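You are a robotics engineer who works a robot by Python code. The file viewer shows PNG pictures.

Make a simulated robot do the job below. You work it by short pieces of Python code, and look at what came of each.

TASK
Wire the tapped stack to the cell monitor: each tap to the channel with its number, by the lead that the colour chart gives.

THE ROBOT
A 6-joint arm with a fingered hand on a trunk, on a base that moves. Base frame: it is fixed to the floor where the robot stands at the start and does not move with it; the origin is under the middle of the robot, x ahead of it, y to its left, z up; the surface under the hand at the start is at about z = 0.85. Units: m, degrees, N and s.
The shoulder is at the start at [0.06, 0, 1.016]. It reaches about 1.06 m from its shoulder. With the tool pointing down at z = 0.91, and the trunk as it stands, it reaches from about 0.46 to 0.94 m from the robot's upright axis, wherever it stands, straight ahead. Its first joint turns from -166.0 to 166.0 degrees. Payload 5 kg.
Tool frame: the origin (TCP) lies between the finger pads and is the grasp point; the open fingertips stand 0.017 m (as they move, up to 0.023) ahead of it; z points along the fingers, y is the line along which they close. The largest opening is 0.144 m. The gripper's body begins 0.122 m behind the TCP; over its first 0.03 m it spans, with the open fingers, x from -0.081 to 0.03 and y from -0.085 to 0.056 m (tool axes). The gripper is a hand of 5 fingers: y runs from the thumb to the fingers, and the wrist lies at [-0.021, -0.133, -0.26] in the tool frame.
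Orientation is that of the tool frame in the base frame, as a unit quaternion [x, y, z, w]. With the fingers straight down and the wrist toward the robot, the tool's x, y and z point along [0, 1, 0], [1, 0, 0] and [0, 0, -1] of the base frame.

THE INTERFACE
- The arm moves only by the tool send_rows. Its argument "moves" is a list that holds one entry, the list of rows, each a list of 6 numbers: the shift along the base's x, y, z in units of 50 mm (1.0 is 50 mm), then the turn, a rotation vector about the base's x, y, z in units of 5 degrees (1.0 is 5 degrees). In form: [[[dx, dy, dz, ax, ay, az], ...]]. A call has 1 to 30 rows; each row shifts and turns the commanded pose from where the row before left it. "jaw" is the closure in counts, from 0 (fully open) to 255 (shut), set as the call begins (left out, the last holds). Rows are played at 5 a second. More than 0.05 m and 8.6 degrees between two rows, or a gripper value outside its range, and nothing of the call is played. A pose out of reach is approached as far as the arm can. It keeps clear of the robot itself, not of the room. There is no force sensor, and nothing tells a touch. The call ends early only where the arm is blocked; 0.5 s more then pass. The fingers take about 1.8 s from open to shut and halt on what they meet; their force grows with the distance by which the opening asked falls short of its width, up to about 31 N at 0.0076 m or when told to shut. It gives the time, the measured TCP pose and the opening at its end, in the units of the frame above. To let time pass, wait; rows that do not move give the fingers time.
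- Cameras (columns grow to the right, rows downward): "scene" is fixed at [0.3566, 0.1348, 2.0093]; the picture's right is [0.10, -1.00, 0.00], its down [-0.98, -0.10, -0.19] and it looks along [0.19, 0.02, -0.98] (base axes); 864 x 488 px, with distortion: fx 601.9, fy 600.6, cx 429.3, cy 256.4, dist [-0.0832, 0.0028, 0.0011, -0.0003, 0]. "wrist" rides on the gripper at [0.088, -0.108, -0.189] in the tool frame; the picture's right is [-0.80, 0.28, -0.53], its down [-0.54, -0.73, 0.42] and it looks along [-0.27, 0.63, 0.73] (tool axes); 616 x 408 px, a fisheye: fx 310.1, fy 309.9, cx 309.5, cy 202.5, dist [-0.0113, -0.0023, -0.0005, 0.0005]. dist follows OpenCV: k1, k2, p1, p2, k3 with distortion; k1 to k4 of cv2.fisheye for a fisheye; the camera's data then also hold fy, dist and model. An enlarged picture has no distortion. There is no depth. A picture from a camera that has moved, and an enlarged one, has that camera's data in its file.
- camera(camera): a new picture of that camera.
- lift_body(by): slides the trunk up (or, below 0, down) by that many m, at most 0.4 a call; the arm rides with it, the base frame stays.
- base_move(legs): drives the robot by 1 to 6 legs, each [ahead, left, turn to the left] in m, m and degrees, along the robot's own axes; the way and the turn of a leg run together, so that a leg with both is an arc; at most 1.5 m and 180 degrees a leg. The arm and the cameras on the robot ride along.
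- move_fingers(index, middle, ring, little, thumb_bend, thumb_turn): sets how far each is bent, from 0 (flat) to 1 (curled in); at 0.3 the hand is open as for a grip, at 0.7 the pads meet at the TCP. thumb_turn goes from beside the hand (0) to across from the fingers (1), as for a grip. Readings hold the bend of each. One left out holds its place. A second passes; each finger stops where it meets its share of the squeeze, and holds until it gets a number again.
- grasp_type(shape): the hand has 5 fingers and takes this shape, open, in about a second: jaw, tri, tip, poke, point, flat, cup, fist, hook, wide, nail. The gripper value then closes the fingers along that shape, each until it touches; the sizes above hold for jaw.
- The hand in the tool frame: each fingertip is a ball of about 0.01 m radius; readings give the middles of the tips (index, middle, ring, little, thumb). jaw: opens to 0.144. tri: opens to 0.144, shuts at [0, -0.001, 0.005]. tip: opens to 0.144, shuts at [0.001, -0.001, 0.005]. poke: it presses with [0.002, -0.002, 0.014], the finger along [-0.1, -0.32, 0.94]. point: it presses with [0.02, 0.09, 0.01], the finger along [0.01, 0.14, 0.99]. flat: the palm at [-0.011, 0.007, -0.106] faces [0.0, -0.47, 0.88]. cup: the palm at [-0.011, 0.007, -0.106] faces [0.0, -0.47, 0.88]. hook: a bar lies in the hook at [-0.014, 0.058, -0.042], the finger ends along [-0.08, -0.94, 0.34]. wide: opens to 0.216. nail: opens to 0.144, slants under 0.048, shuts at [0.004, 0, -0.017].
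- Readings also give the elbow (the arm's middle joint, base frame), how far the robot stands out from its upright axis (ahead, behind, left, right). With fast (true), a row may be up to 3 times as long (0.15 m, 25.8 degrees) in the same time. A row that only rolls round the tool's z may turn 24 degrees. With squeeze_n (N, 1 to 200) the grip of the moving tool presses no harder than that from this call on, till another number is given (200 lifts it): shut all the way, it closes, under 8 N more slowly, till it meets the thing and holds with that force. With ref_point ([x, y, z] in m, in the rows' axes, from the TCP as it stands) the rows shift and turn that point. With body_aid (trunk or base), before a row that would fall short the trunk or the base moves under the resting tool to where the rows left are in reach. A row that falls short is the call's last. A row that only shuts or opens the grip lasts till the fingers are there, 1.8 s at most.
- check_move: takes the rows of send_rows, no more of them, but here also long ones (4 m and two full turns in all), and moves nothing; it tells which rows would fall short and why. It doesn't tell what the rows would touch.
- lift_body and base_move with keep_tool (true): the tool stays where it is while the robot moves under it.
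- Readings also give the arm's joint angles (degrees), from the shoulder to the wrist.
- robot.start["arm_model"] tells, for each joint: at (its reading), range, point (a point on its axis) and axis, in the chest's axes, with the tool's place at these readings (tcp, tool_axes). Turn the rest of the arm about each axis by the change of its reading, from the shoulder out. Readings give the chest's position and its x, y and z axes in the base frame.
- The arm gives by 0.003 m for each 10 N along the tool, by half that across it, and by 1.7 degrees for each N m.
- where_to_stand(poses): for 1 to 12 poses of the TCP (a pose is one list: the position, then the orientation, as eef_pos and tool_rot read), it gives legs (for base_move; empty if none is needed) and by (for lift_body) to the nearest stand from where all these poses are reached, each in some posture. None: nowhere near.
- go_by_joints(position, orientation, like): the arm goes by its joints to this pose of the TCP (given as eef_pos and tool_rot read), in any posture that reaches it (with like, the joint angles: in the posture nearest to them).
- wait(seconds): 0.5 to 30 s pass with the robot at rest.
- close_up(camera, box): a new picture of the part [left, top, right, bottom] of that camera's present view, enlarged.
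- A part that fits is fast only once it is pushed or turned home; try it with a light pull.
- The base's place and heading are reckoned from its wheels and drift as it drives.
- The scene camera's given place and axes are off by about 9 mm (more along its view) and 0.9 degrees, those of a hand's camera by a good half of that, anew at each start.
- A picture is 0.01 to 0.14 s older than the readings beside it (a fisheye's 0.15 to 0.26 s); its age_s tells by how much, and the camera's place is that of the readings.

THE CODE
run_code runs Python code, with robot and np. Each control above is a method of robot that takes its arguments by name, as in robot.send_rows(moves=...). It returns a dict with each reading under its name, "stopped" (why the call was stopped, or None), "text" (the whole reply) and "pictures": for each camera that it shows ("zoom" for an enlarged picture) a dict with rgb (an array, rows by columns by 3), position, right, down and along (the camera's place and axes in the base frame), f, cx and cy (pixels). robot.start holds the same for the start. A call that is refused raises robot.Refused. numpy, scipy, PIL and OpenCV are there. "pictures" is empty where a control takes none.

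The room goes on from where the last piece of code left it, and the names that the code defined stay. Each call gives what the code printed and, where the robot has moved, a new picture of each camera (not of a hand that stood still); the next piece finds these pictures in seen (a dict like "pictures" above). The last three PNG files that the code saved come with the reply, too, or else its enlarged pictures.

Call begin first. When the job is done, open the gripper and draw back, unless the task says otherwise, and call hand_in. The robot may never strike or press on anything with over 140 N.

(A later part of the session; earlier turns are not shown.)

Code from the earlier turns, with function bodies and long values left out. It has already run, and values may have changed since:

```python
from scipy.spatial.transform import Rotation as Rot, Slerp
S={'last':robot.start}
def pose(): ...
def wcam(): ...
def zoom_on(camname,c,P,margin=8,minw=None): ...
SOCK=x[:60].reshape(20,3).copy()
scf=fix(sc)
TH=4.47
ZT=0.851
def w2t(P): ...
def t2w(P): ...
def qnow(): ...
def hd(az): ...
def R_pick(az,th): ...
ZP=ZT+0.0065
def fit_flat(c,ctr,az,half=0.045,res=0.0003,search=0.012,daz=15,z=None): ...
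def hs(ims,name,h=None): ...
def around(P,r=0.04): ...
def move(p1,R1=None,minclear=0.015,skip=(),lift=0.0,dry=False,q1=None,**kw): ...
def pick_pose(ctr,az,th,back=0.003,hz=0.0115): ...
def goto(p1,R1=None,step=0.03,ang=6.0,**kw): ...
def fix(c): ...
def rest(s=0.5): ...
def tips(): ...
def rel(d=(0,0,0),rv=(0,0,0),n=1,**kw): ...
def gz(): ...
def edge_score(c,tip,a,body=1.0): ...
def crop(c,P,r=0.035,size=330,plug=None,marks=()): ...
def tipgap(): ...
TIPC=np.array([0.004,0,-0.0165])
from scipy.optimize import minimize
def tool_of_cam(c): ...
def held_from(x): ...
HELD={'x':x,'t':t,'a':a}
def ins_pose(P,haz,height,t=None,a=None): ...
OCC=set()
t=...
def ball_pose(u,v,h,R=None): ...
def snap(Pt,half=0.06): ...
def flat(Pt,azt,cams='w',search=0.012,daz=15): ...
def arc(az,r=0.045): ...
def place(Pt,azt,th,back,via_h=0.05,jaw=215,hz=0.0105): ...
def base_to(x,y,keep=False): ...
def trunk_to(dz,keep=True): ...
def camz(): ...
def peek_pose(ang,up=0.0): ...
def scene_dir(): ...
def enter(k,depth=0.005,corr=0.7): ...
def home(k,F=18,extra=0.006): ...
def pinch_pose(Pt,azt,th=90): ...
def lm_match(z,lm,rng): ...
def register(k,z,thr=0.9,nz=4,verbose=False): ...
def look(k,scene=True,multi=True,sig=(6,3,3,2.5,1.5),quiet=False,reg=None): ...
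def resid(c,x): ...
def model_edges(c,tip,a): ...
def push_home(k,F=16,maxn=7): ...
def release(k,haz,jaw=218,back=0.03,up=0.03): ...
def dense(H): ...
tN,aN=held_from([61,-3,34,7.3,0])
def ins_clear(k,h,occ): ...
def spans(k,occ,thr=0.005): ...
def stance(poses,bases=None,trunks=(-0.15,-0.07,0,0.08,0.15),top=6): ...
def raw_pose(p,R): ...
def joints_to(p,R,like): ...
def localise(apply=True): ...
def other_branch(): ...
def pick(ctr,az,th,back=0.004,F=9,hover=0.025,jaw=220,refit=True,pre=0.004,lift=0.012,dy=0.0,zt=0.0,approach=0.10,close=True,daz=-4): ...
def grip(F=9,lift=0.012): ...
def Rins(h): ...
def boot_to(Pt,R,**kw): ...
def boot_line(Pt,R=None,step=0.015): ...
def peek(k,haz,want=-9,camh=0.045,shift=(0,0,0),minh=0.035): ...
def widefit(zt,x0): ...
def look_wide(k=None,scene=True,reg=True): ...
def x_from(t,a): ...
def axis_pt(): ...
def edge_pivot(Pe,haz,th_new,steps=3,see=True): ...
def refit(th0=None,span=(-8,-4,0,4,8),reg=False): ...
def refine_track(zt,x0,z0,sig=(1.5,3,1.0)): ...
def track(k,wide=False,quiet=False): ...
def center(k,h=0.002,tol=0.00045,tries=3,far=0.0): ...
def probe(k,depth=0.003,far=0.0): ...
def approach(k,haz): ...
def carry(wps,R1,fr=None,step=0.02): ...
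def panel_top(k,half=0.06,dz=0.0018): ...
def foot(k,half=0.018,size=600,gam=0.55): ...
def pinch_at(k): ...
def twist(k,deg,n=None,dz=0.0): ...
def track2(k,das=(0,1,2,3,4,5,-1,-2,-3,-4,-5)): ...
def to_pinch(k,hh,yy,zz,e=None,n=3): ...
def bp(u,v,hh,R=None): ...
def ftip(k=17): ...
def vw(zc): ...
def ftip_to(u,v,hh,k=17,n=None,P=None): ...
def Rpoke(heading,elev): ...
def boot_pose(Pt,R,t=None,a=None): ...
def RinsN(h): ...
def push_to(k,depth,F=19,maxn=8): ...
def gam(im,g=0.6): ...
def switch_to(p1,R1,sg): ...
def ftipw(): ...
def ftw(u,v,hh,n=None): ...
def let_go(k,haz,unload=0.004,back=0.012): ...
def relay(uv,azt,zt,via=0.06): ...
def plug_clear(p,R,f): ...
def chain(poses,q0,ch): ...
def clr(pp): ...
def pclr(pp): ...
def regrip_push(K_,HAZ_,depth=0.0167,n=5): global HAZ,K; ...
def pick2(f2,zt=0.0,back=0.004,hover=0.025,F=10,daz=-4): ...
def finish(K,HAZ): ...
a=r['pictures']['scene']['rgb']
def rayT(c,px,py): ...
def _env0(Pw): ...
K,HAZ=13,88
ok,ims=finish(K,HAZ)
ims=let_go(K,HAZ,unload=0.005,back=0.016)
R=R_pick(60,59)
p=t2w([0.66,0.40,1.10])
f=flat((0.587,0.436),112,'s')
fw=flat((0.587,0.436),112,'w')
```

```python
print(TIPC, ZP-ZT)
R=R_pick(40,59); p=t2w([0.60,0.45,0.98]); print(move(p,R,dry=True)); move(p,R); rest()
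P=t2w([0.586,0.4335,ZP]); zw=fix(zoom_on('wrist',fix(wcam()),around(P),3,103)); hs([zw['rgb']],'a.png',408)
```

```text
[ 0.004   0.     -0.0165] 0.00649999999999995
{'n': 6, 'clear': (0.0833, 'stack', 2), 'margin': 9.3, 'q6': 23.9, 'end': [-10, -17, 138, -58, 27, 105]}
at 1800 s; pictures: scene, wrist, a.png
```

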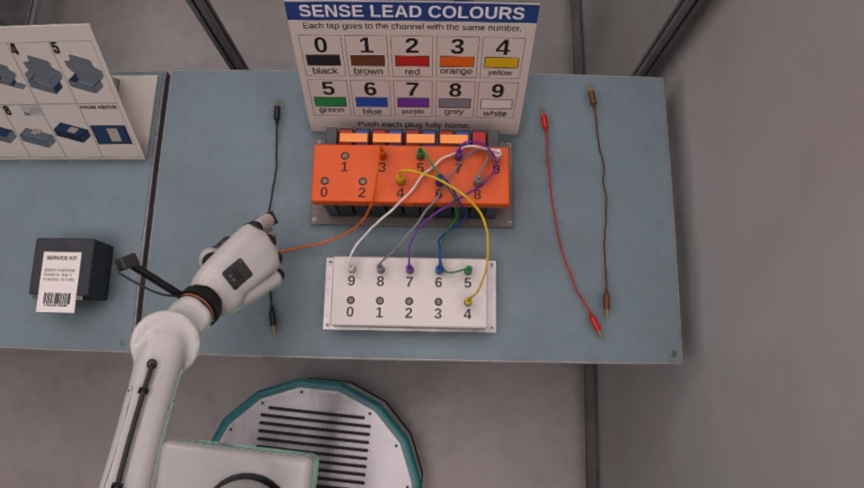

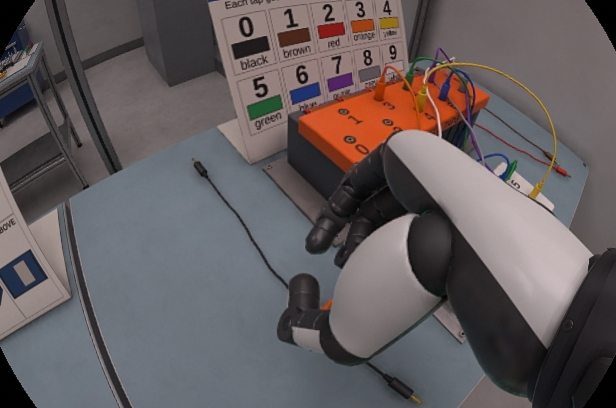

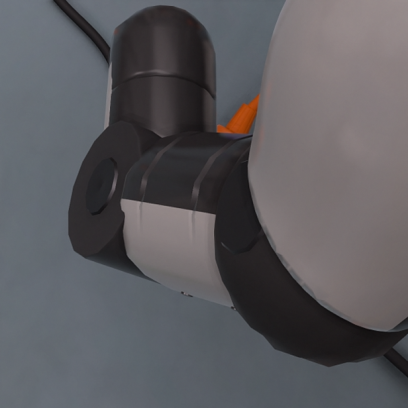

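```python
for th in (59,66,74):
    p2=pick_pose(fw[0],fw[1]-4,th,0.004,0.012); print(th,clr(p2),pclr(p2))
p2=pick_pose(fw[0],fw[1]-4,68,0.004,0.012)
B=[(0,0.45),(-0.1,0.45),(0,0.3),(-0.1,0.3),(-0.1,0.15),(0,0.1),(-0.1,0),(0,0)]
for h in (130,145,160):
    print(h,ins_clear(3,h,OCC)); o=stance([p2,ins_pose(SOCK[3],h,0.0,tN,aN)],bases=B,top=5)
    for x in [x for x in o if x[3][0][4]>0][:4]: print('   +',x)
```

```text
59 {'mon': 0.0346, 'stack': 0.0084} (0.0292, 'plug9')
66 {'mon': 0.0489, 'stack': 0.0129} (0.0494, 'plug9')
74 {'mon': 0.0627, 'stack': 0.0202} (0.0684, 'plug9')
130 0.01481357476513034
(196, (-0.1, 0), -0.15, [[-32, 27, 80, 9, 38, -3], [-35, -11, 129, -103, 47, 28]])
(209, (0, 0.45), -0.15, [[18, 0, 115, -115, -64, 141], [52, -18, 135, -79, -47, 15]])
(218, (0, 0), -0.15, [[-38, 14, 98, 6, 31, 6], [-47, -24, 140, -99, 59, 22]])
(288, (-0.1, 0), -0.07, [[-32, 31, 85, 18, 28, -8], [-35, -3, 134, -118, 49, 47]])
(292, (-0.1, 0.45), 0, [[14, 26, 105, -107, -51, 123], [40, 9, 133, -39, -46, -26]])
   + (196, (-0.1, 0), -0.15, [[-32, 27, 80, 9, 38, -3], [-35, -11, 129, -103, 47, 28]])
   + (218, (0, 0), -0.15, [[-38, 14, 98, 6, 31, 6], [-47, -24, 140, -99, 59, 22]])
   + (288, (-0.1, 0), -0.07, [[-32, 31, 85, 18, 28, -8], [-35, -3, 134, -118, 49, 47]])
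   + (316, (-0.1, 0.15), -0.15, [[-18, 17, 95, 24, 41, -28], [-11, -21, 138, -110, 21, 38]])
145 0.023923247797074266
(193, (0, 0.45), -0.15, [[18, 0, 115, -115, -64, 141], [60, -10, 128, -80, -71, 19]])
(204, (0, 0.45), -0.07, [[18, 6, 121, -110, -56, 127], [60, -3, 133, -73, -69, 4]])
(207, (0, 0.45), 0.15, [[18, 34, 123, -82, -44, 82], [60, 31, 134, -52, -75, -33]])
(210, (0, 0.45), 0, [[18, 13, 123, -103, -50, 113], [60, 6, 136, -66, -70, -9]])
(211, (0, 0.45), 0.08, [[18, 23, 124, -93, -45, 96], [60, 19, 136, -58, -72, -23]])
   + (269, (0, 0.45), 0.15, [[18, 34, 123, 75, 44, -121], [60, 31, 134, 86, 75, 105]])
   + (270, (0, 0.45), 0.08, [[18, 23, 124, 64, 45, -108], [60, 19, 136, 82, 72, 117]])
   + (271, (0, 0.45), -0.15, [[18, 0, 115, 31, 64, -74], [60, -10, 128, 61, 71, 160]])
   + (271, (0, 0.45), -0.07, [[18, 6, 121, 40, 56, -83], [60, -3, 133, 69, 69, 146]])
160 0.01840924457882521
(185, (0, 0.45), 0.15, [[18, 34, 123, -82, -44, 82], [64, 35, 124, -70, -82, -23]])
(197, (0, 0.45), 0.08, [[18, 23, 124, -93, -45, 96], [63, 25, 126, -73, -82, -14]])
(207, (0, 0.45), 0, [[18, 13, 123, -103, -50, 113], [63, 14, 126, -76, -84, -2]])
(210, (0, 0.45), -0.15, [[18, 0, 115, -115, -64, 141], [63, 0, 118, -80, -91, 23]])
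(210, (0, 0.45), -0.07, [[18, 6, 121, -110, -56, 127], [63, 6, 123, -78, -87, 10]])
   + (262, (0, 0.45), 0, [[18, 13, 124, 51, 50, -93], [63, 14, 126, 55, 84, 129]])
   + (264, (0, 0.45), -0.07, [[18, 6, 121, 40, 56, -83], [63, 6, 123, 51, 87, 139]])
   + (265, (0, 0.45), -0.15, [[18, 0, 115, 31, 64, -74], [63, 0, 118, 46, 91, 149]])
   + (267, (0, 0.45), 0.08, [[18, 23, 124, 64, 45, -108], [64, 25, 126, 60, 82, 119]])
at 1800 s; pictures: none, as the robot has not moved
```

```python
move(t2w([0.62,0.45,1.2]),pose()[1]); rest()
trunk_to(0.06,keep=False)
switch_to(t2w([0.60,0.42,1.22]),p2[1],-1); rest()
p=t2w([0.66,0.37,1.06]); print(move(p,p2[1],dry=True)); move(p,p2[1]); rest()
P=t2w([0.586,0.4335,ZP]); zw=fix(zoom_on('wrist',fix(wcam()),around(P),3,103)); zs=fix(zoom_on('scene',scf,around(P),3,120)); hs([zw['rgb'],zs['rgb']],'a.png',408)
```

```text
[ -8.5 -20.    0.  108.6 -38.5  57.9  62. ] [array([  18.3216,   -0.776 ,    0.    ,   92.5535, -115.0508,  -86.0976,  166.3278])]
sweep (0.2596, 'back', 1)
joints [18.4, -0.8, 0.0, 92.6, -114.9, -86.1, 166.0]
{'n': 8, 'clear': (0.0974, 'stack', 5), 'margin': 8.9, 'q6': 70.2, 'end': [21, 14, 97, -114, -70, 144]}
at 1812 s; pictures: scene, wrist, a.png
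```

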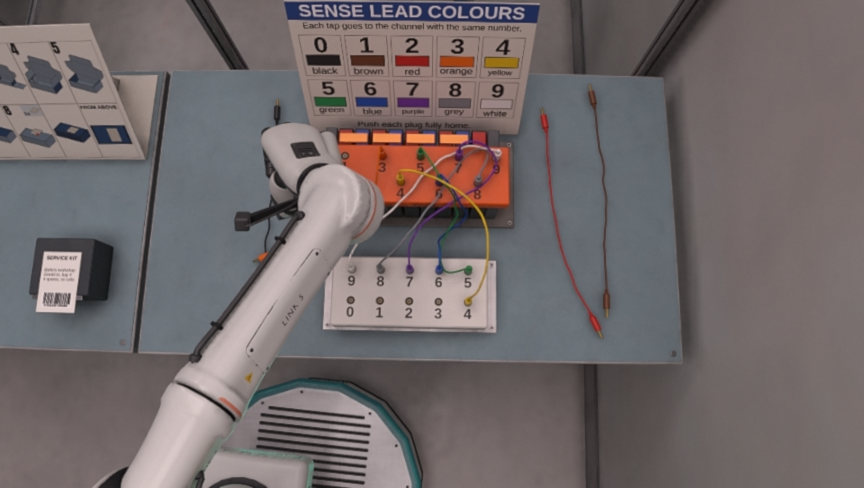

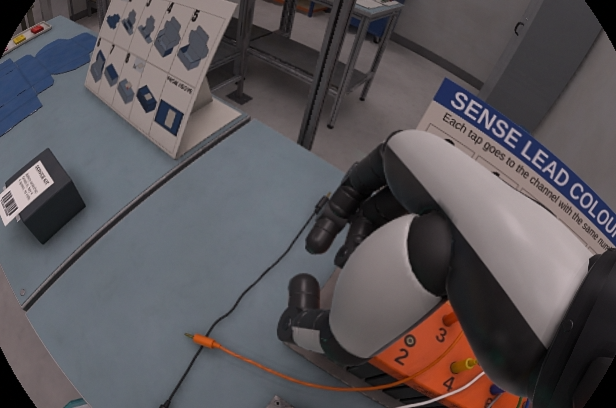

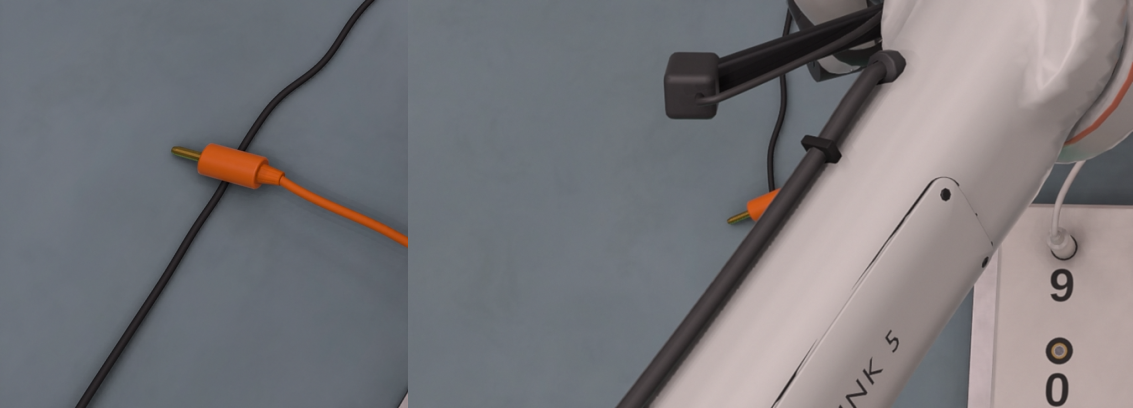

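```python
Z1=zw
p=p2[0]+[0,0,0.06]-hd(fw[1])*0.015; print(move(p,p2[1],dry=True)); move(p,p2[1],minclear=0.005); rest()
Z2=fix(zoom_on('wrist',fix(wcam()),around(P),3,103))
def tilt_fit(Zs,C0,az0):
    def ta(x):
        a=hd(x[3])*np.cos(np.radians(x[4]))+np.array([0,0,-np.sin(np.radians(x[4]))]); c=np.array([C0[0],C0[1],ZT])+np.array(x[:3])/1000
        return c+a*0.031,a
    sc=lambda x: -sum(edge_score(z,*ta(x)) for z in Zs)
    rs=[]
    for tl in (0,7,14):
        for dx in (-2,0,2):
            for dy in (-2,0,2):
                x0=np.array([dx,dy,10,az0,tl],float); r=minimize(sc,x0,method='Nelder-Mead',options=dict(initial_simplex=np.vstack([x0,x0+np.diag([1.5,1.5,1.5,3,4])]),xatol=0.05,fatol=0.01)); rs.append((r.fun,r.x))
    rs.sort(key=lambda r:r[0]); print([(round(r[0],1),np.round(r[1],1).tolist()) for r in rs[:4]])
    t,a=ta(rs[0][1]); return t,a,[crop(z,t-0.027*a,plug=(t,a)) for z in Zs]
t,a,ims=tilt_fit([Z1,Z2],fw[0],fw[1]); print(w2t(t),a); hs(ims,'a.png',400)
```

```text
Traceback (most recent call last):
  File "code266", line 2, in <module>
    p=p2[0]+[0,0,0.06]-hd(fw[1])*0.015; print(move(p,p2[1],dry=True)); move(p,p2[1],minclear=0.005); rest()
                                              ~~~~^^^^^^^^^^^^^^^^^^
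  File "code18", line 46, in move
    if best is None: raise RuntimeError(f'no path {cands}')
                     ^^^^^^^^^^^^^^^^^^^^^^^^^^^^^^^^^^^^^^
RuntimeError: no path [{'n': 8, 'clear': (0.0032, 'stack', 14), 'margin': 25.4, 'q6': 51.1, 'end': [19, 14, 122, -104, -51, 114]}, {'n': 8, 'clear': (0.003, 'stack', 14), 'margin': 25.4, 'q6': 51.1, 'end': [19, 14, 122, -104, -51, 114]}]
at 1812 s; pictures: none, as the robot has not moved
```

```python
p2=pick_pose(fw[0],fw[1]-4,73,0.004,0.012)
for dz in (0.15,0.10,0.06,0.03,0): print(dz,clr((p2[0]+[0,0,dz],p2[1])))
move(p2[0]+[0,0,0.15],p2[1]); move(p2[0]+[0,0,0.055],p2[1],minclear=0.005); rest()
Z2=fix(zoom_on('wrist',fix(wcam()),around(P),3,103))
def tilt_fit(Zs,C0,az0):
    def ta(x):
        a=hd(x[3])*np.cos(np.radians(x[4]))+np.array([0,0,-np.sin(np.radians(x[4]))]); c=np.array([C0[0],C0[1],ZT])+np.array(x[:3])/1000
        return c+a*0.031,a
    sc=lambda x: -sum(edge_score(z,*ta(x)) for z in Zs)
    rs=[]
    for tl in (0,7,14):
        for dx in (-2,0,2):
            for dy in (-2,0,2):
                x0=np.array([dx,dy,10,az0,tl],float); r=minimize(sc,x0,method='Nelder-Mead',options=dict(initial_simplex=np.vstack([x0,x0+np.diag([1.5,1.5,1.5,3,4])]),xatol=0.05,fatol=0.01)); rs.append((r.fun,r.x))
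    rs.sort(key=lambda r:r[0]); print([(round(r[0],1),np.round(r[1],1).tolist()) for r in rs[:4]])
    t,a=ta(rs[0][1]); return t,a,[crop(z,t-0.027*a,plug=(t,a)) for z in Zs]
t,a,ims=tilt_fit([Z1,Z2],fw[0],fw[1]); print(w2t(t),a); hs(ims,'a.png',400)
```

```text
0.15 {'stack': 0.0675}
0.1 {'stack': 0.0408}
0.06 {'mon': 0.0821, 'stack': 0.0221}
0.03 {'mon': 0.0672, 'stack': 0.0191}
0 {'mon': 0.0622, 'stack': 0.0191}
[(np.float64(-15.7), [3.5, 0.5, -1.3, 114.6, 15.2]), (np.float64(-14.2), [1.4, 0.3, 11.9, 113.8, 17.2]), (np.float64(-14.2), [1.5, 0.4, 11.8, 113.8, 17.1]), (np.float64(-14.2), [1.4, 0.4, 11.9, 113.8, 17.3])]
[0.5792 0.4618 0.8415] [-0.4023  0.877  -0.2627]
at 1816 s; pictures: scene, wrist, a.png
```

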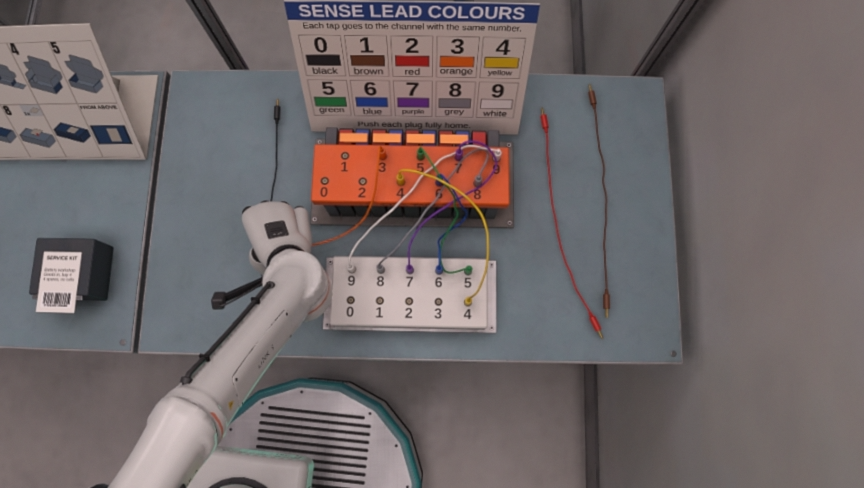

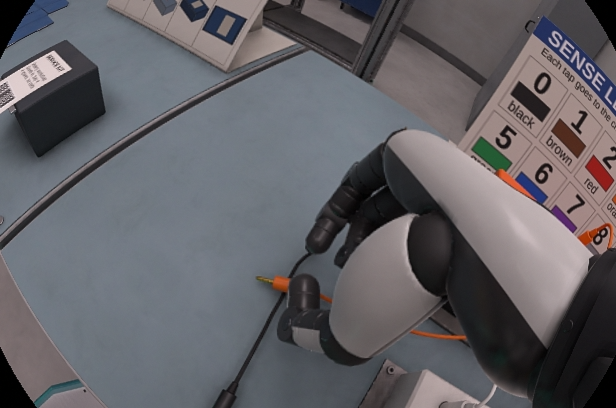

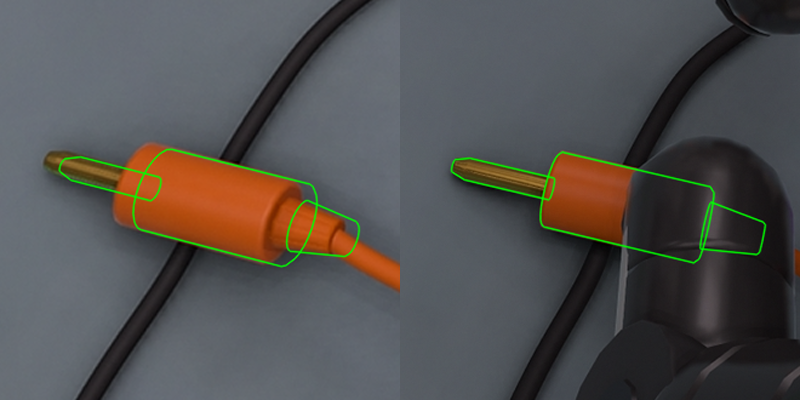

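```python
def tilt_fit(Zs,C0,az0,tl0=(5,15)):
    def ta(x):
        a=hd(x[2])*np.cos(np.radians(x[3]))+np.array([0,0,-np.sin(np.radians(x[3]))]); t=np.array([C0[0],C0[1],ZT+0.0015])+hd(az0)*0.03+np.r_[x[:2],0]/1000
        return t,a
    sc=lambda x: -sum(edge_score(z,*ta(x)) for z in Zs)
    rs=[]
    for tl in tl0:
        for dx in (-4,-2,0,2,4):
            for dy in (-4,-2,0,2,4):
                x0=np.array([dx,dy,az0,tl],float); r=minimize(sc,x0,method='Nelder-Mead',options=dict(initial_simplex=np.vstack([x0,x0+np.diag([1.,1.,3,4])]),xatol=0.05,fatol=0.01)); rs.append((r.fun,r.x))
    rs.sort(key=lambda r:r[0]); print([(round(float(r[0]),1),np.round(r[1],1).tolist()) for r in rs[:3]])
    t,a=ta(rs[0][1]); return t,a,[crop(z,t-0.027*a,plug=(t,a)) for z in Zs]
t1,a1,i1=tilt_fit([Z1],fw[0],fw[1]); t,a,i2=tilt_fit([Z2],fw[0],fw[1]); print(w2t(t1),w2t(t),a1,a); hs(i1+i2,'a.png',400)
```

```text
[(-10.6, [2.1, 0.6, 114.0, 16.8]), (-10.6, [2.1, 0.6, 114.0, 16.9]), (-10.6, [2.1, 0.6, 114.0, 16.8])]
[(-8.6, [-0.3, -1.2, 112.9, 19.0]), (-8.6, [-0.3, -1.2, 112.9, 19.0]), (-8.6, [-0.3, -1.2, 112.9, 19.0])]
[0.5776 0.4621 0.8525] [0.575  0.4604 0.8525] [-0.389   0.8745 -0.2896] [-0.3687  0.8709 -0.325 ]
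at 1816 s; pictures: a.png
```

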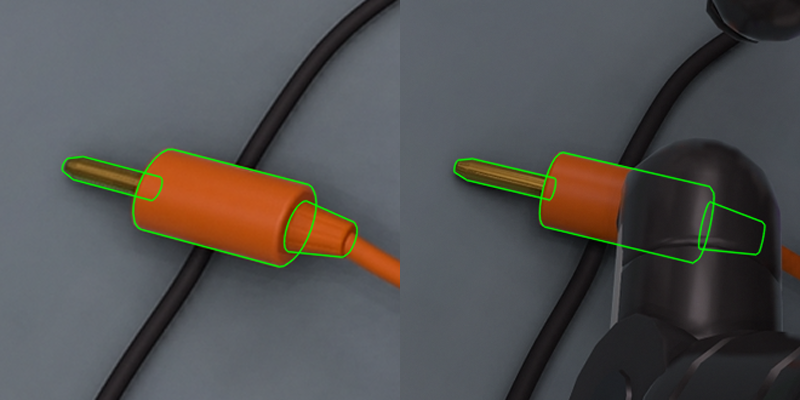

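```python
def tilt_pose(t,az,tl,back=0.004,th=59):
    c0=np.array([0,0,ZP]); p0,R0=pick_pose(c0,az-4,th,back,0.0095); t0=c0+hd(az)*0.031
    Q=Rot.from_rotvec(np.cross([0,0,1.],hd(az))*tl,degrees=True)
    return t+Q.apply(p0-t0),Q*R0
pt,Rt=tilt_pose(t,113.2,17.5); print(Rt.apply([0,0,1]),clr((pt,Rt)),pclr((pt,Rt)),(pt+Rt.apply(TIPC))[2]-ZT)
goto(pt+[0,0,0.02],Rt,step=0.012); rest(); pc,Rc,_=camz(); print(np.round((pc-pt)*1000,1))
rel(pt+[0,0,0.001]-pc,(Rt*Rot.from_matrix(Rc).inv()).as_rotvec(degrees=True),n=4); rest()
Z3=fix(zoom_on('wrist',fix(wcam()),around(P),3,103)); t3,a3,i3=tilt_fit([Z3],fw[0],fw[1]); print(np.round((t3-t)*1000,1),np.round((tool_of_cam(Z3)[0]-pt)*1000,1)); hs(i3+[gz()['rgb']],'a.png',400)
```

```text
[-0.0585  0.2276 -0.972 ] {'mon': 0.0618, 'stack': 0.0259} (0.0711, 'plug9') 0.014882923818037463
[-0.7  1.  22.1]
[(-7.7, [9.9, -0.4, 108.4, -7.0]), (-7.4, [10.1, 0.6, 99.1, 6.7]), (-7.1, [10.0, -0.3, 114.7, -16.9])]
[10.1  0.8  0. ] [0.3 1.  0.4]
at 1819 s; pictures: scene, wrist, a.png
```

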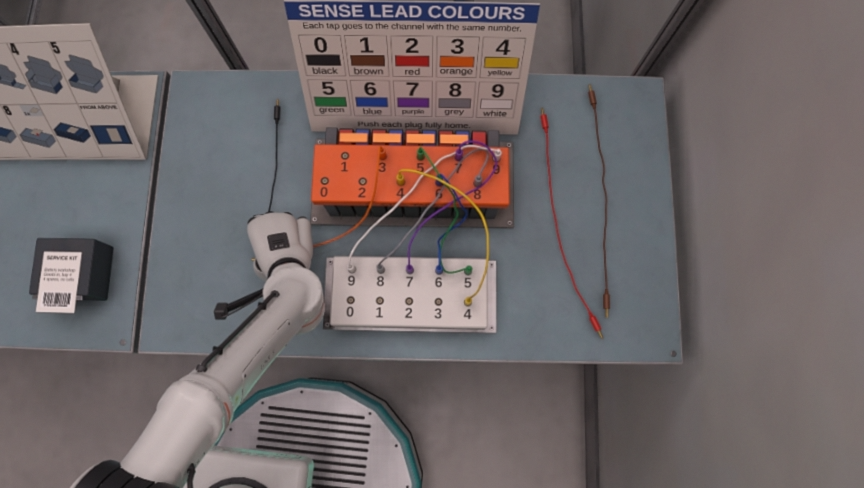

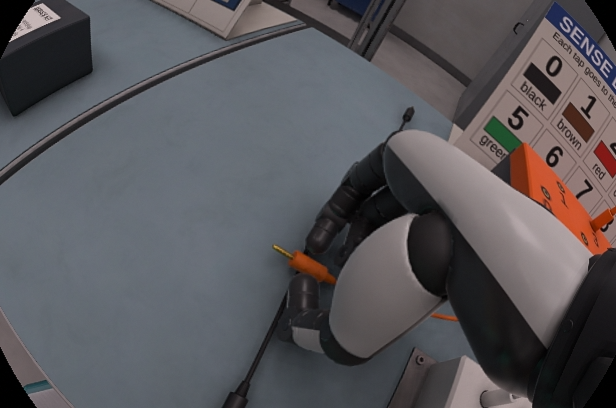

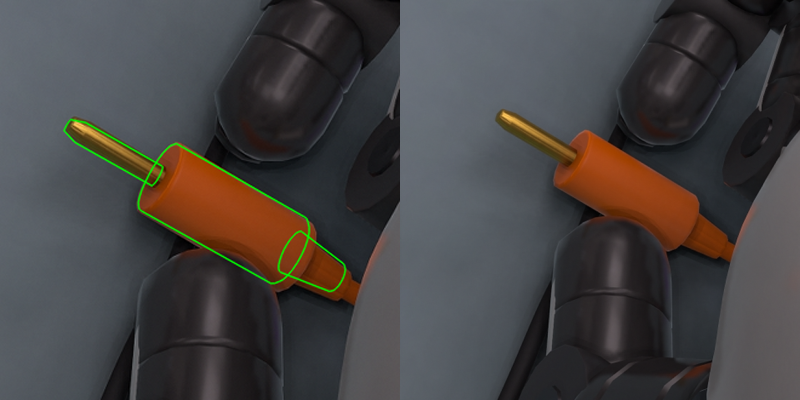

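```python
rel(-hd(113)*0.001+[0,0,-0.0038],n=2); rest()
rel(jaw=255,squeeze_n=9); rest(0.8); print(tipgap()); rel([0,0,0.018],n=4); rest(); print(tipgap())
HELD['x']=np.array([80,-4,36,7,-1.]); HELD['t'],HELD['a']=held_from(HELD['x']); im=refit(); hs([im,gz()['rgb']],'a.png',400)
```

```text
28.4
28.4
refit [([86.5, -1.6, 32.8, 5.6, -0.8], 37), ([86.6, -1.6, 32.8, 5.6, -0.8], 37), ([88.5, -2.8, 34.2, 6.0, -0.6], 35), ([88.5, -2.8, 34.1, 6.0, -0.6], 35)]
at 1824 s; pictures: scene, wrist, a.png
```

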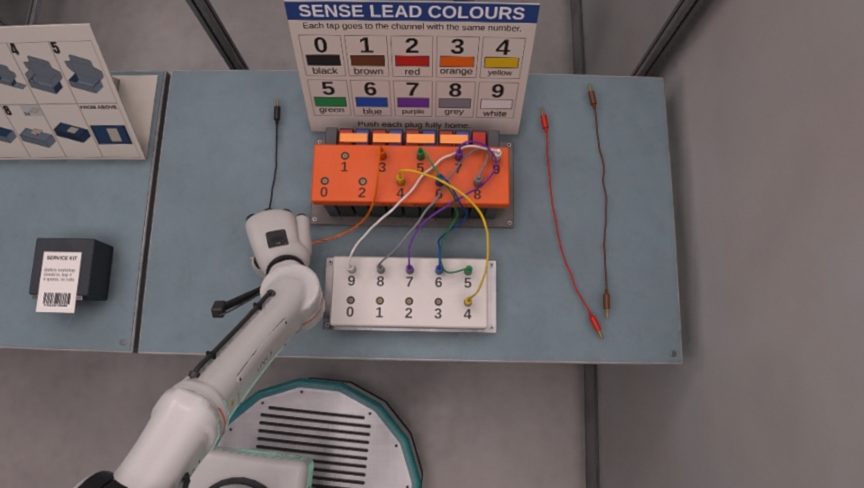

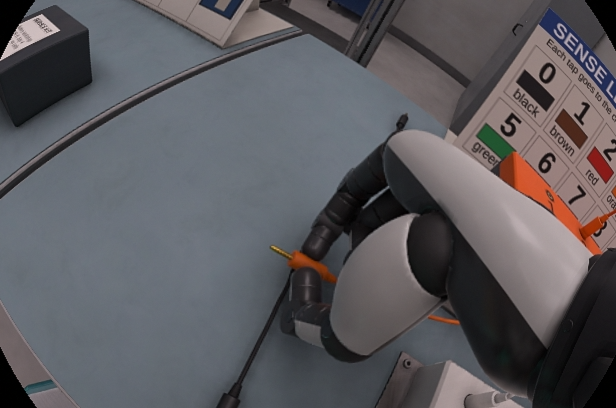

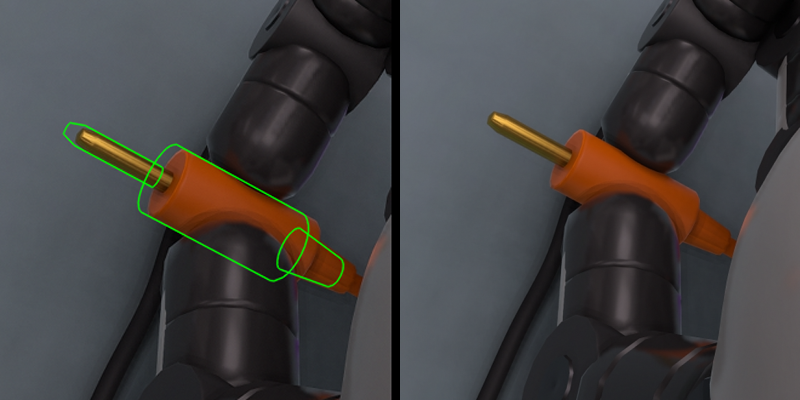

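```python
rel([0,0,-0.0175],n=4); rest(); rel(jaw=220,squeeze_n=9); rest(); rel([0,0,0.003]); rest()
hs([gz()['rgb'],snap((0.585,0.435),0.04)],'a.png',400)
```

```text
at 1829 s; pictures: scene, wrist, a.png
```

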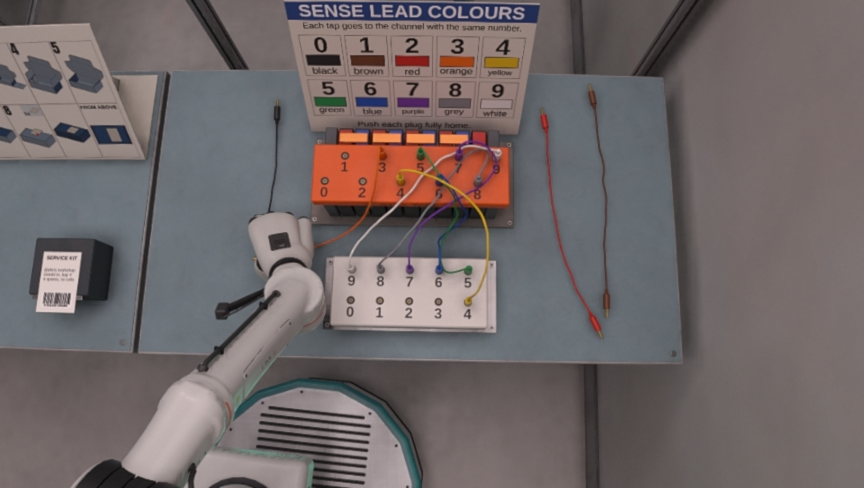

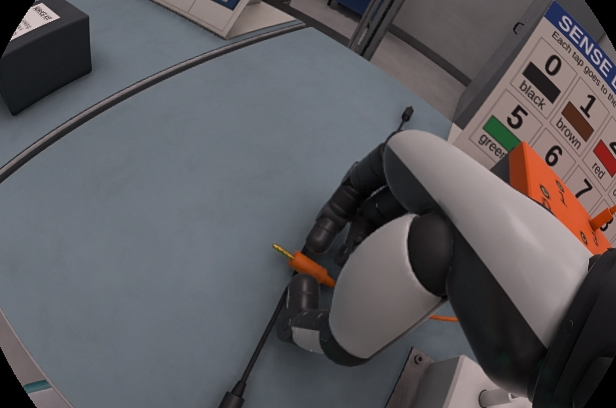

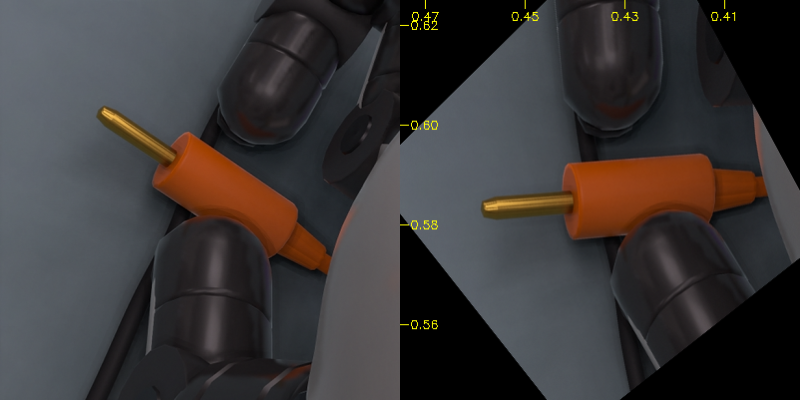

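```python
pq,Rq=pick_pose(t2w([0.5845,0.4185,0]),98+TH,82,0.0,0.0105); print(clr((pq,Rq)),pclr((pq,Rq)))
rel([0,0,0.008]); goto(pq+[0,0,0.012],Rq,step=0.006,ang=3); rest(); pc,Rc,_=camz()
rel(pq-pc,n=4); rest()
hs([gz()['rgb'],snap((0.585,0.425),0.04)],'a.png',400)
```

```text
{'mon': 0.0513, 'stack': 0.0305} (0.0699, 'plug9')
at 1833 s; pictures: scene, wrist, a.png
```

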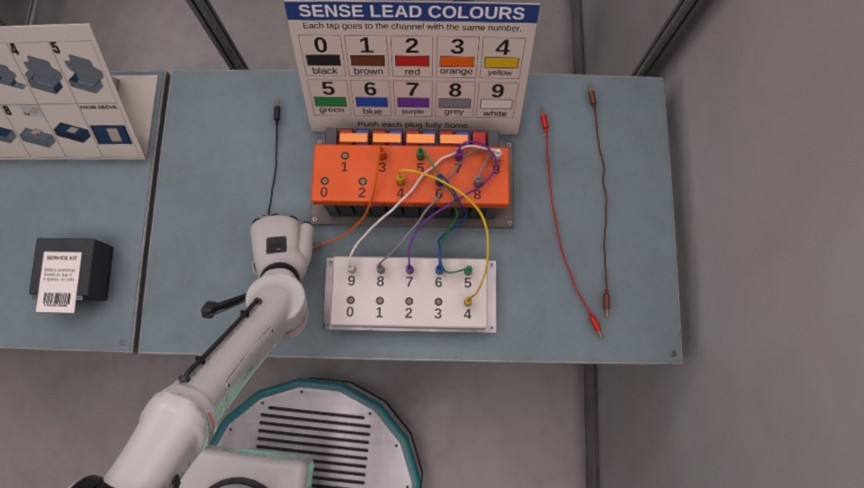

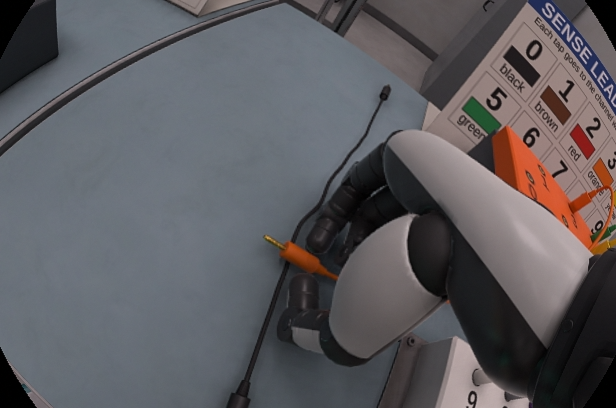

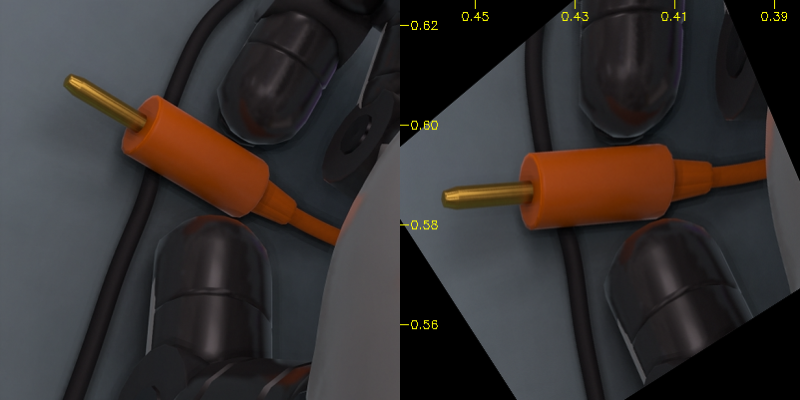

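```python
rel(hd(98+TH)*0.003+hd(8+TH)*0.0015); rest()
rel(jaw=255,squeeze_n=9); rest(0.8); print(tipgap()); rel([0,0,0.018],n=4); rest(); print(tipgap())
HELD['x']=np.array([86,-4,38,7,-1.]); HELD['t'],HELD['a']=held_from(HELD['x']); im=refit(); hs([im,gz()['rgb']],'a.png',400)
```

```text
28.8
28.8
refit [([93.1, -4.6, 35.3, 5.8, -1.0], 63), ([93.1, -4.6, 35.3, 5.8, -1.0], 63), ([93.1, -4.6, 35.3, 5.8, -1.0], 63), ([91.4, -3.6, 35.4, 5.9, -0.9], 57)]
at 1838 s; pictures: scene, wrist, a.png
```

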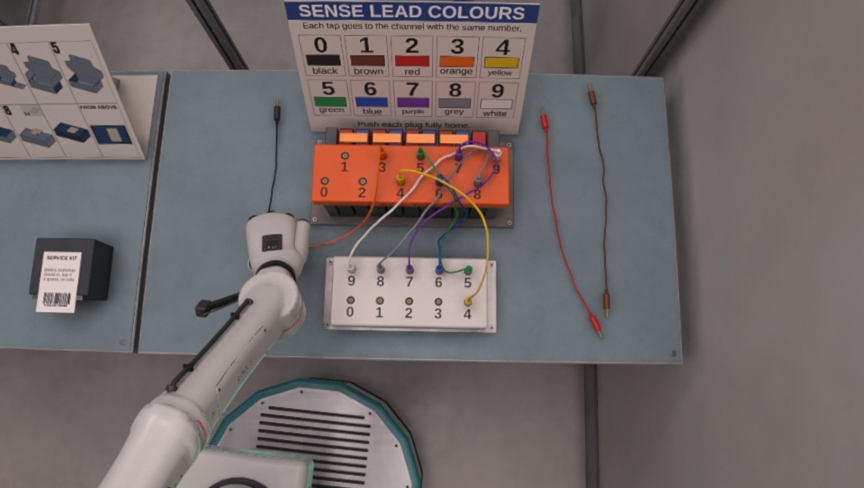

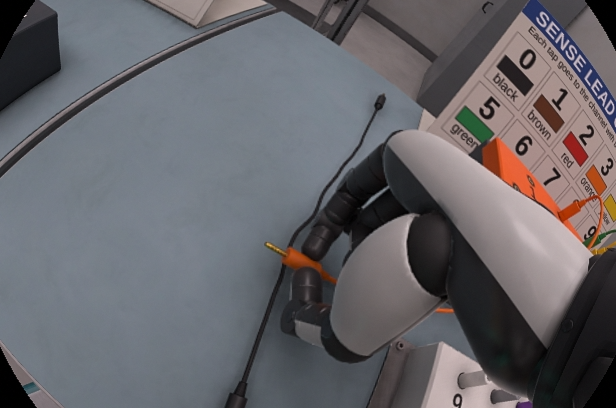

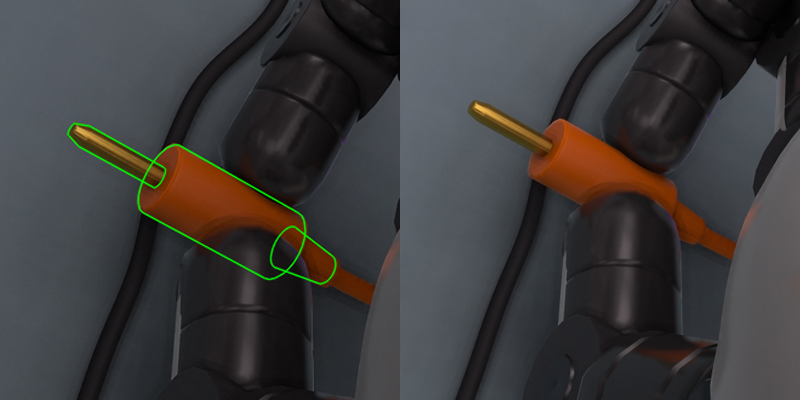

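```python
p1,R1=pick_pose(t2w([0.585,0.480,0]),112+TH-4,90,0.004,0.0105); print(clr((p1,R1)))
goto(p1+[0,0,0.016],R1,step=0.012,ang=4); rest(); pc,Rc,_=camz(); rel(p1-pc+[0,0,-0.001],n=4); rest()
rel(jaw=220,squeeze_n=9); rest(); rel([0,0,0.03],n=3); rest()
f2=flat((0.585,0.480),112,'w'); hs([f2[3],snap((0.59,0.45),0.07)],'a.png',400)
```

```text
{'stack': 0.0832}
flat w [0.5851 0.4777] az_t 106.0 score 9.2
at 1845 s; pictures: scene, wrist, a.png
```

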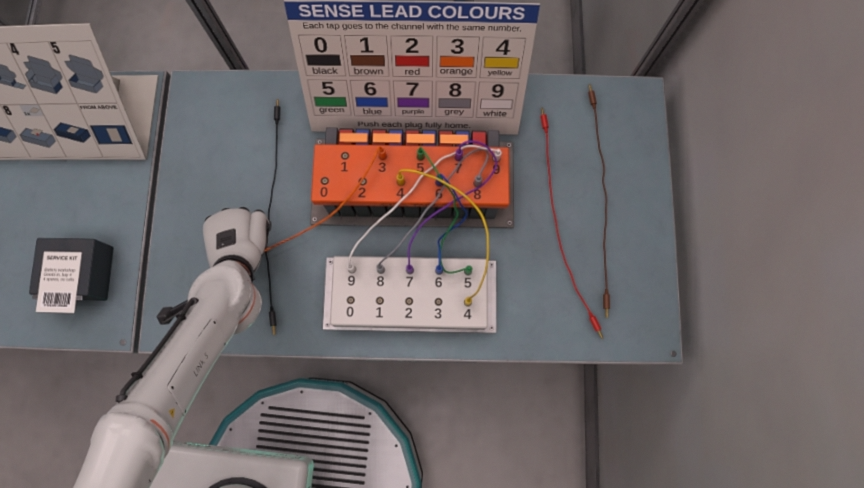

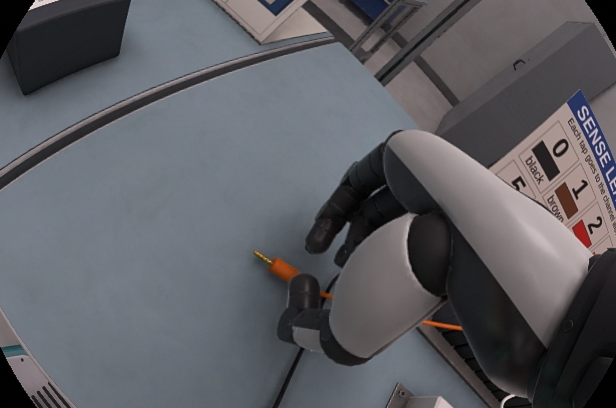

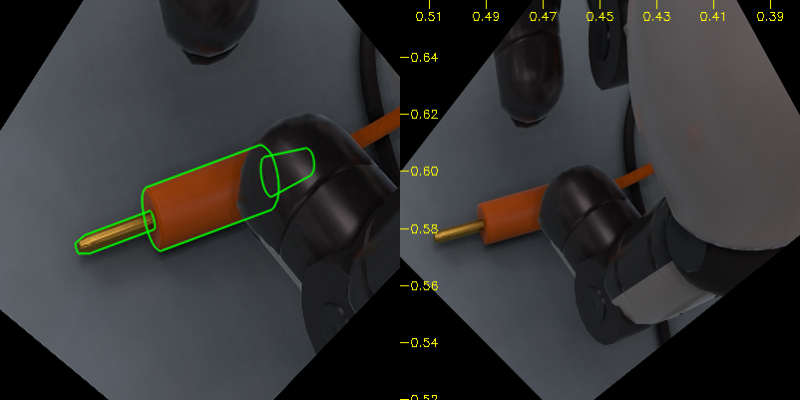

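```python
pp=pick_pose(f2[0],f2[1]-4,59,0.004,0.0095); print(clr(pp),pclr(pp))
ch=(np.array(S['last']['chest position']),np.array(S['last']['chest axes']).T)
HELD['x']=np.array([58,-4,35.5,7,0.]); HELD['t'],HELD['a']=held_from(HELD['x'])
K,HAZ=3,148
Rm=Slerp([0,1],Rot.concatenate([pp[1],Rins(HAZ)]))
WP=[(0.585,0.445,0.90),(0.56,0.39,0.99),(0.51,0.26,1.03),(0.495,0.10,1.00)]; FR=[0,0.3,0.8,1]
poses=[(pp[0]+[0,0,0.03],pp[1]),pp]+[boot_pose(P,Rm(f_),HELD['t'],HELD['a']) for P,f_ in zip(WP,FR)]+[ins_pose(SOCK[K],HAZ,-0.017)]
chain(poses,qnow(),ch)
move(pp[0]+[0,0,0.035],pp[1],minclear=0.005); rest(); f2=flat((0.585,0.478),106,'w')
ok,ims=pick2(f2,F=10); print(ok,HELD['x']); hs(ims,'a.png',330)
```

```text
{'mon': 0.0548, 'stack': 0.0423} (0.0626, 'plug9')
   {'n': 7, 'clear': (0.037, 'table', 12), 'margin': 14.7, 'q6': 22.2, 'end': [15, 18, 126, -90, -50, 109]}
   {'n': 2, 'clear': (0.007, 'table', 12), 'margin': 20.5, 'q6': 49.2, 'end': [15, 22, 126, -86, -49, 103]}
   {'n': 2, 'clear': (0.0297, 'table', 12), 'margin': 20.1, 'q6': 50.3, 'end': [17, 15, 127, -92, -52, 112]}
   {'n': 6, 'clear': (0.0396, 'stack', 16), 'margin': 13.3, 'q6': 45.1, 'end': [19, -6, 134, -105, -45, 100]}
   {'n': 10, 'clear': (0.0902, 'stack', 12), 'margin': 0.1, 'q6': 42.7, 'end': [40, -18, 147, -82, -50, 29]}
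   {'n': 7, 'clear': (0.0728, 'plug7', 2), 'margin': 1.1, 'q6': 53.9, 'end': [61, 8, 134, -70, -72, -4]}
   {'n': 3, 'clear': (0.0252, 'mon', 2), 'margin': 13.0, 'q6': 72.2, 'end': [61, 18, 133, -65, -73, -15]}
flat w [0.5834 0.4781] az_t 106.0 score 8.5
down [ 2.5 -0.7  0.6]
moved along,across mm [-2.1 -3.5] daz -2.5 score 12.8
grip gap 31.7 29.0 z [-0.3 -1.5 10.1]
look lm []  d [0. 0. 0.] held [59.9 -4.8 32.7  7.   1.3] [73.] gap 29.0
True [59.8551 -4.7929 32.7181  6.9602  1.2814]
at 1855 s; pictures: scene, wrist, a.png
```

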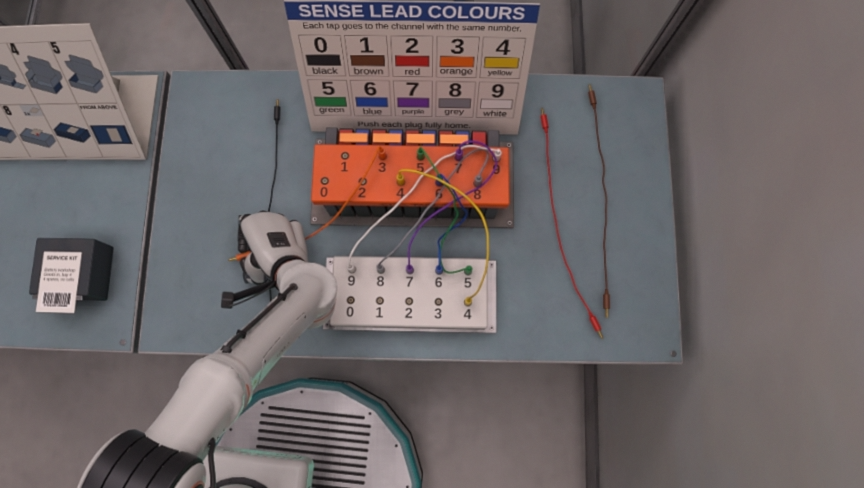

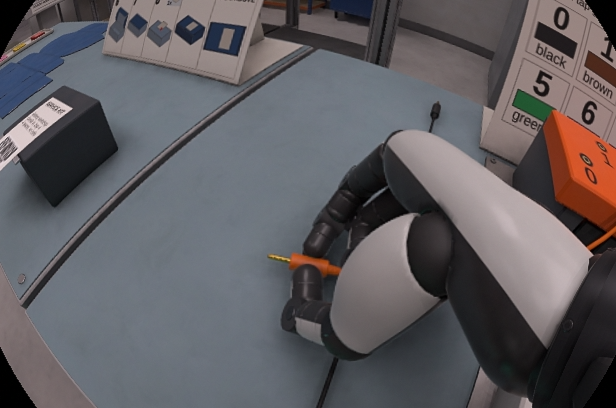

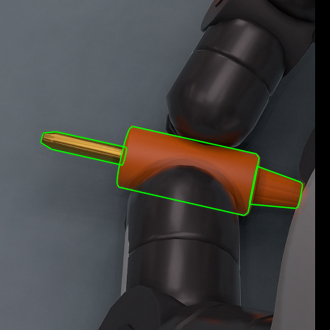

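```python
p1,R1,ctr,az,th,back=S['pick']
rel([0,0,-0.0135],n=3); rest(); rel(jaw=222,squeeze_n=9); rest(); rel([0,0,0.006]); rest()
z=fix(zoom_on('wrist',fix(wcam()),around(ctr),3,103)); f3=fit_flat(z,ctr,az,search=0.012,daz=14); print(w2t(f3[0]),f3[1]-TH,f3[2])
ok,ims=pick2(f3,F=10,hover=0.012,back=0.005); print(ok,HELD['x']); hs([f3[3]]+ims,'a.png',330)
```

```text
[0.5873 0.4744 0.8575] 104.0 12.86738869641362
down [ 0.6 -0.5 -0.6]
moved along,across mm [-4.   2.8] daz -3.0 score 11.2
False [59.8551 -4.7929 32.7181  6.9602  1.2814]
at 1863 s; pictures: scene, wrist, a.png
```

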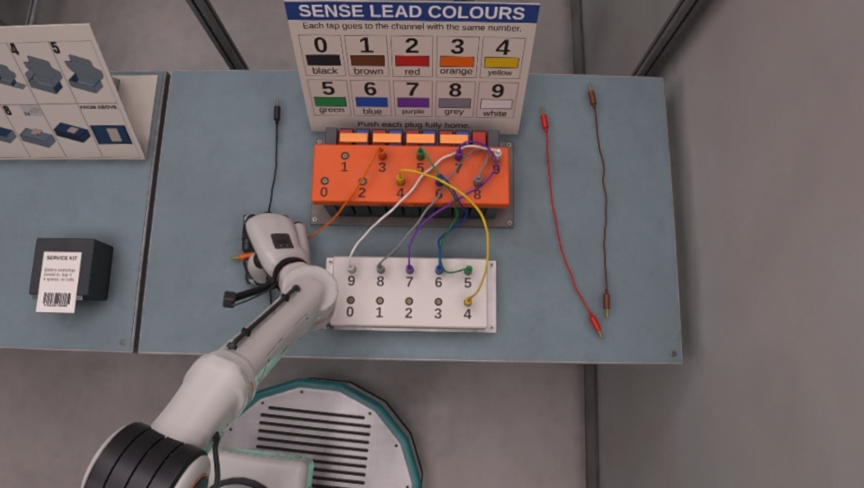

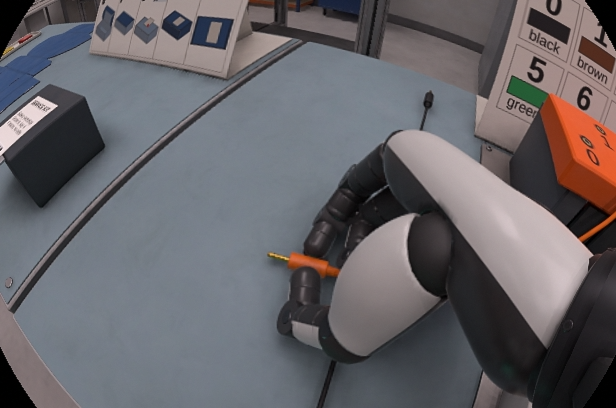

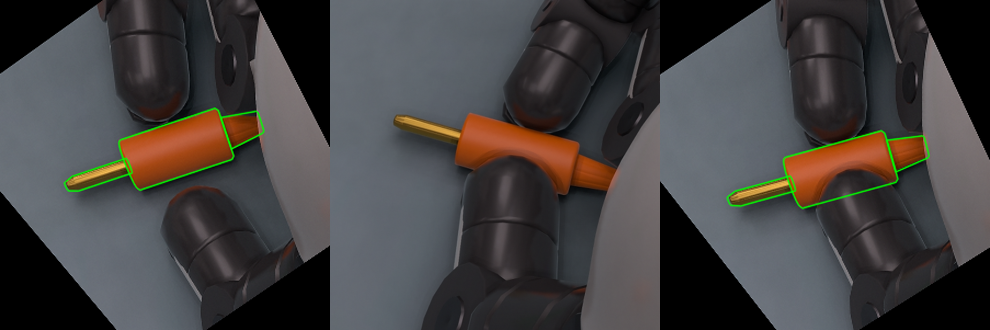

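```python
f3=S['f3']; a=hd(f3[1]); rel([0,0,0.003]); rel(-a*0.0045+hd(f3[1]+90)*0.001,n=2); rel([0,0,-0.003]); rest()
z=fix(zoom_on('wrist',fix(wcam()),around(ctr),3,103)); f4=fit_flat(z,f3[0],f3[1],search=0.012,daz=14); print(np.round((f4[0]-f3[0])*1000,1),tipgap())
ims=grip(10); print(HELD['x']); hs([f4[3]]+ims,'a.png',330)
```

```text
[ 4.8 -3.4  0. ] 39.8
grip gap 28.4 27.7 z [ 1.2 -6.5 12.5]
look lm []  d [0. 0. 0.] held [57.3 -4.8 32.9  7.6 -1.7] [68.] gap 27.7
[57.3207 -4.7968 32.9186  7.6459 -1.707 ]
at 1870 s; pictures: scene, wrist, a.png
```

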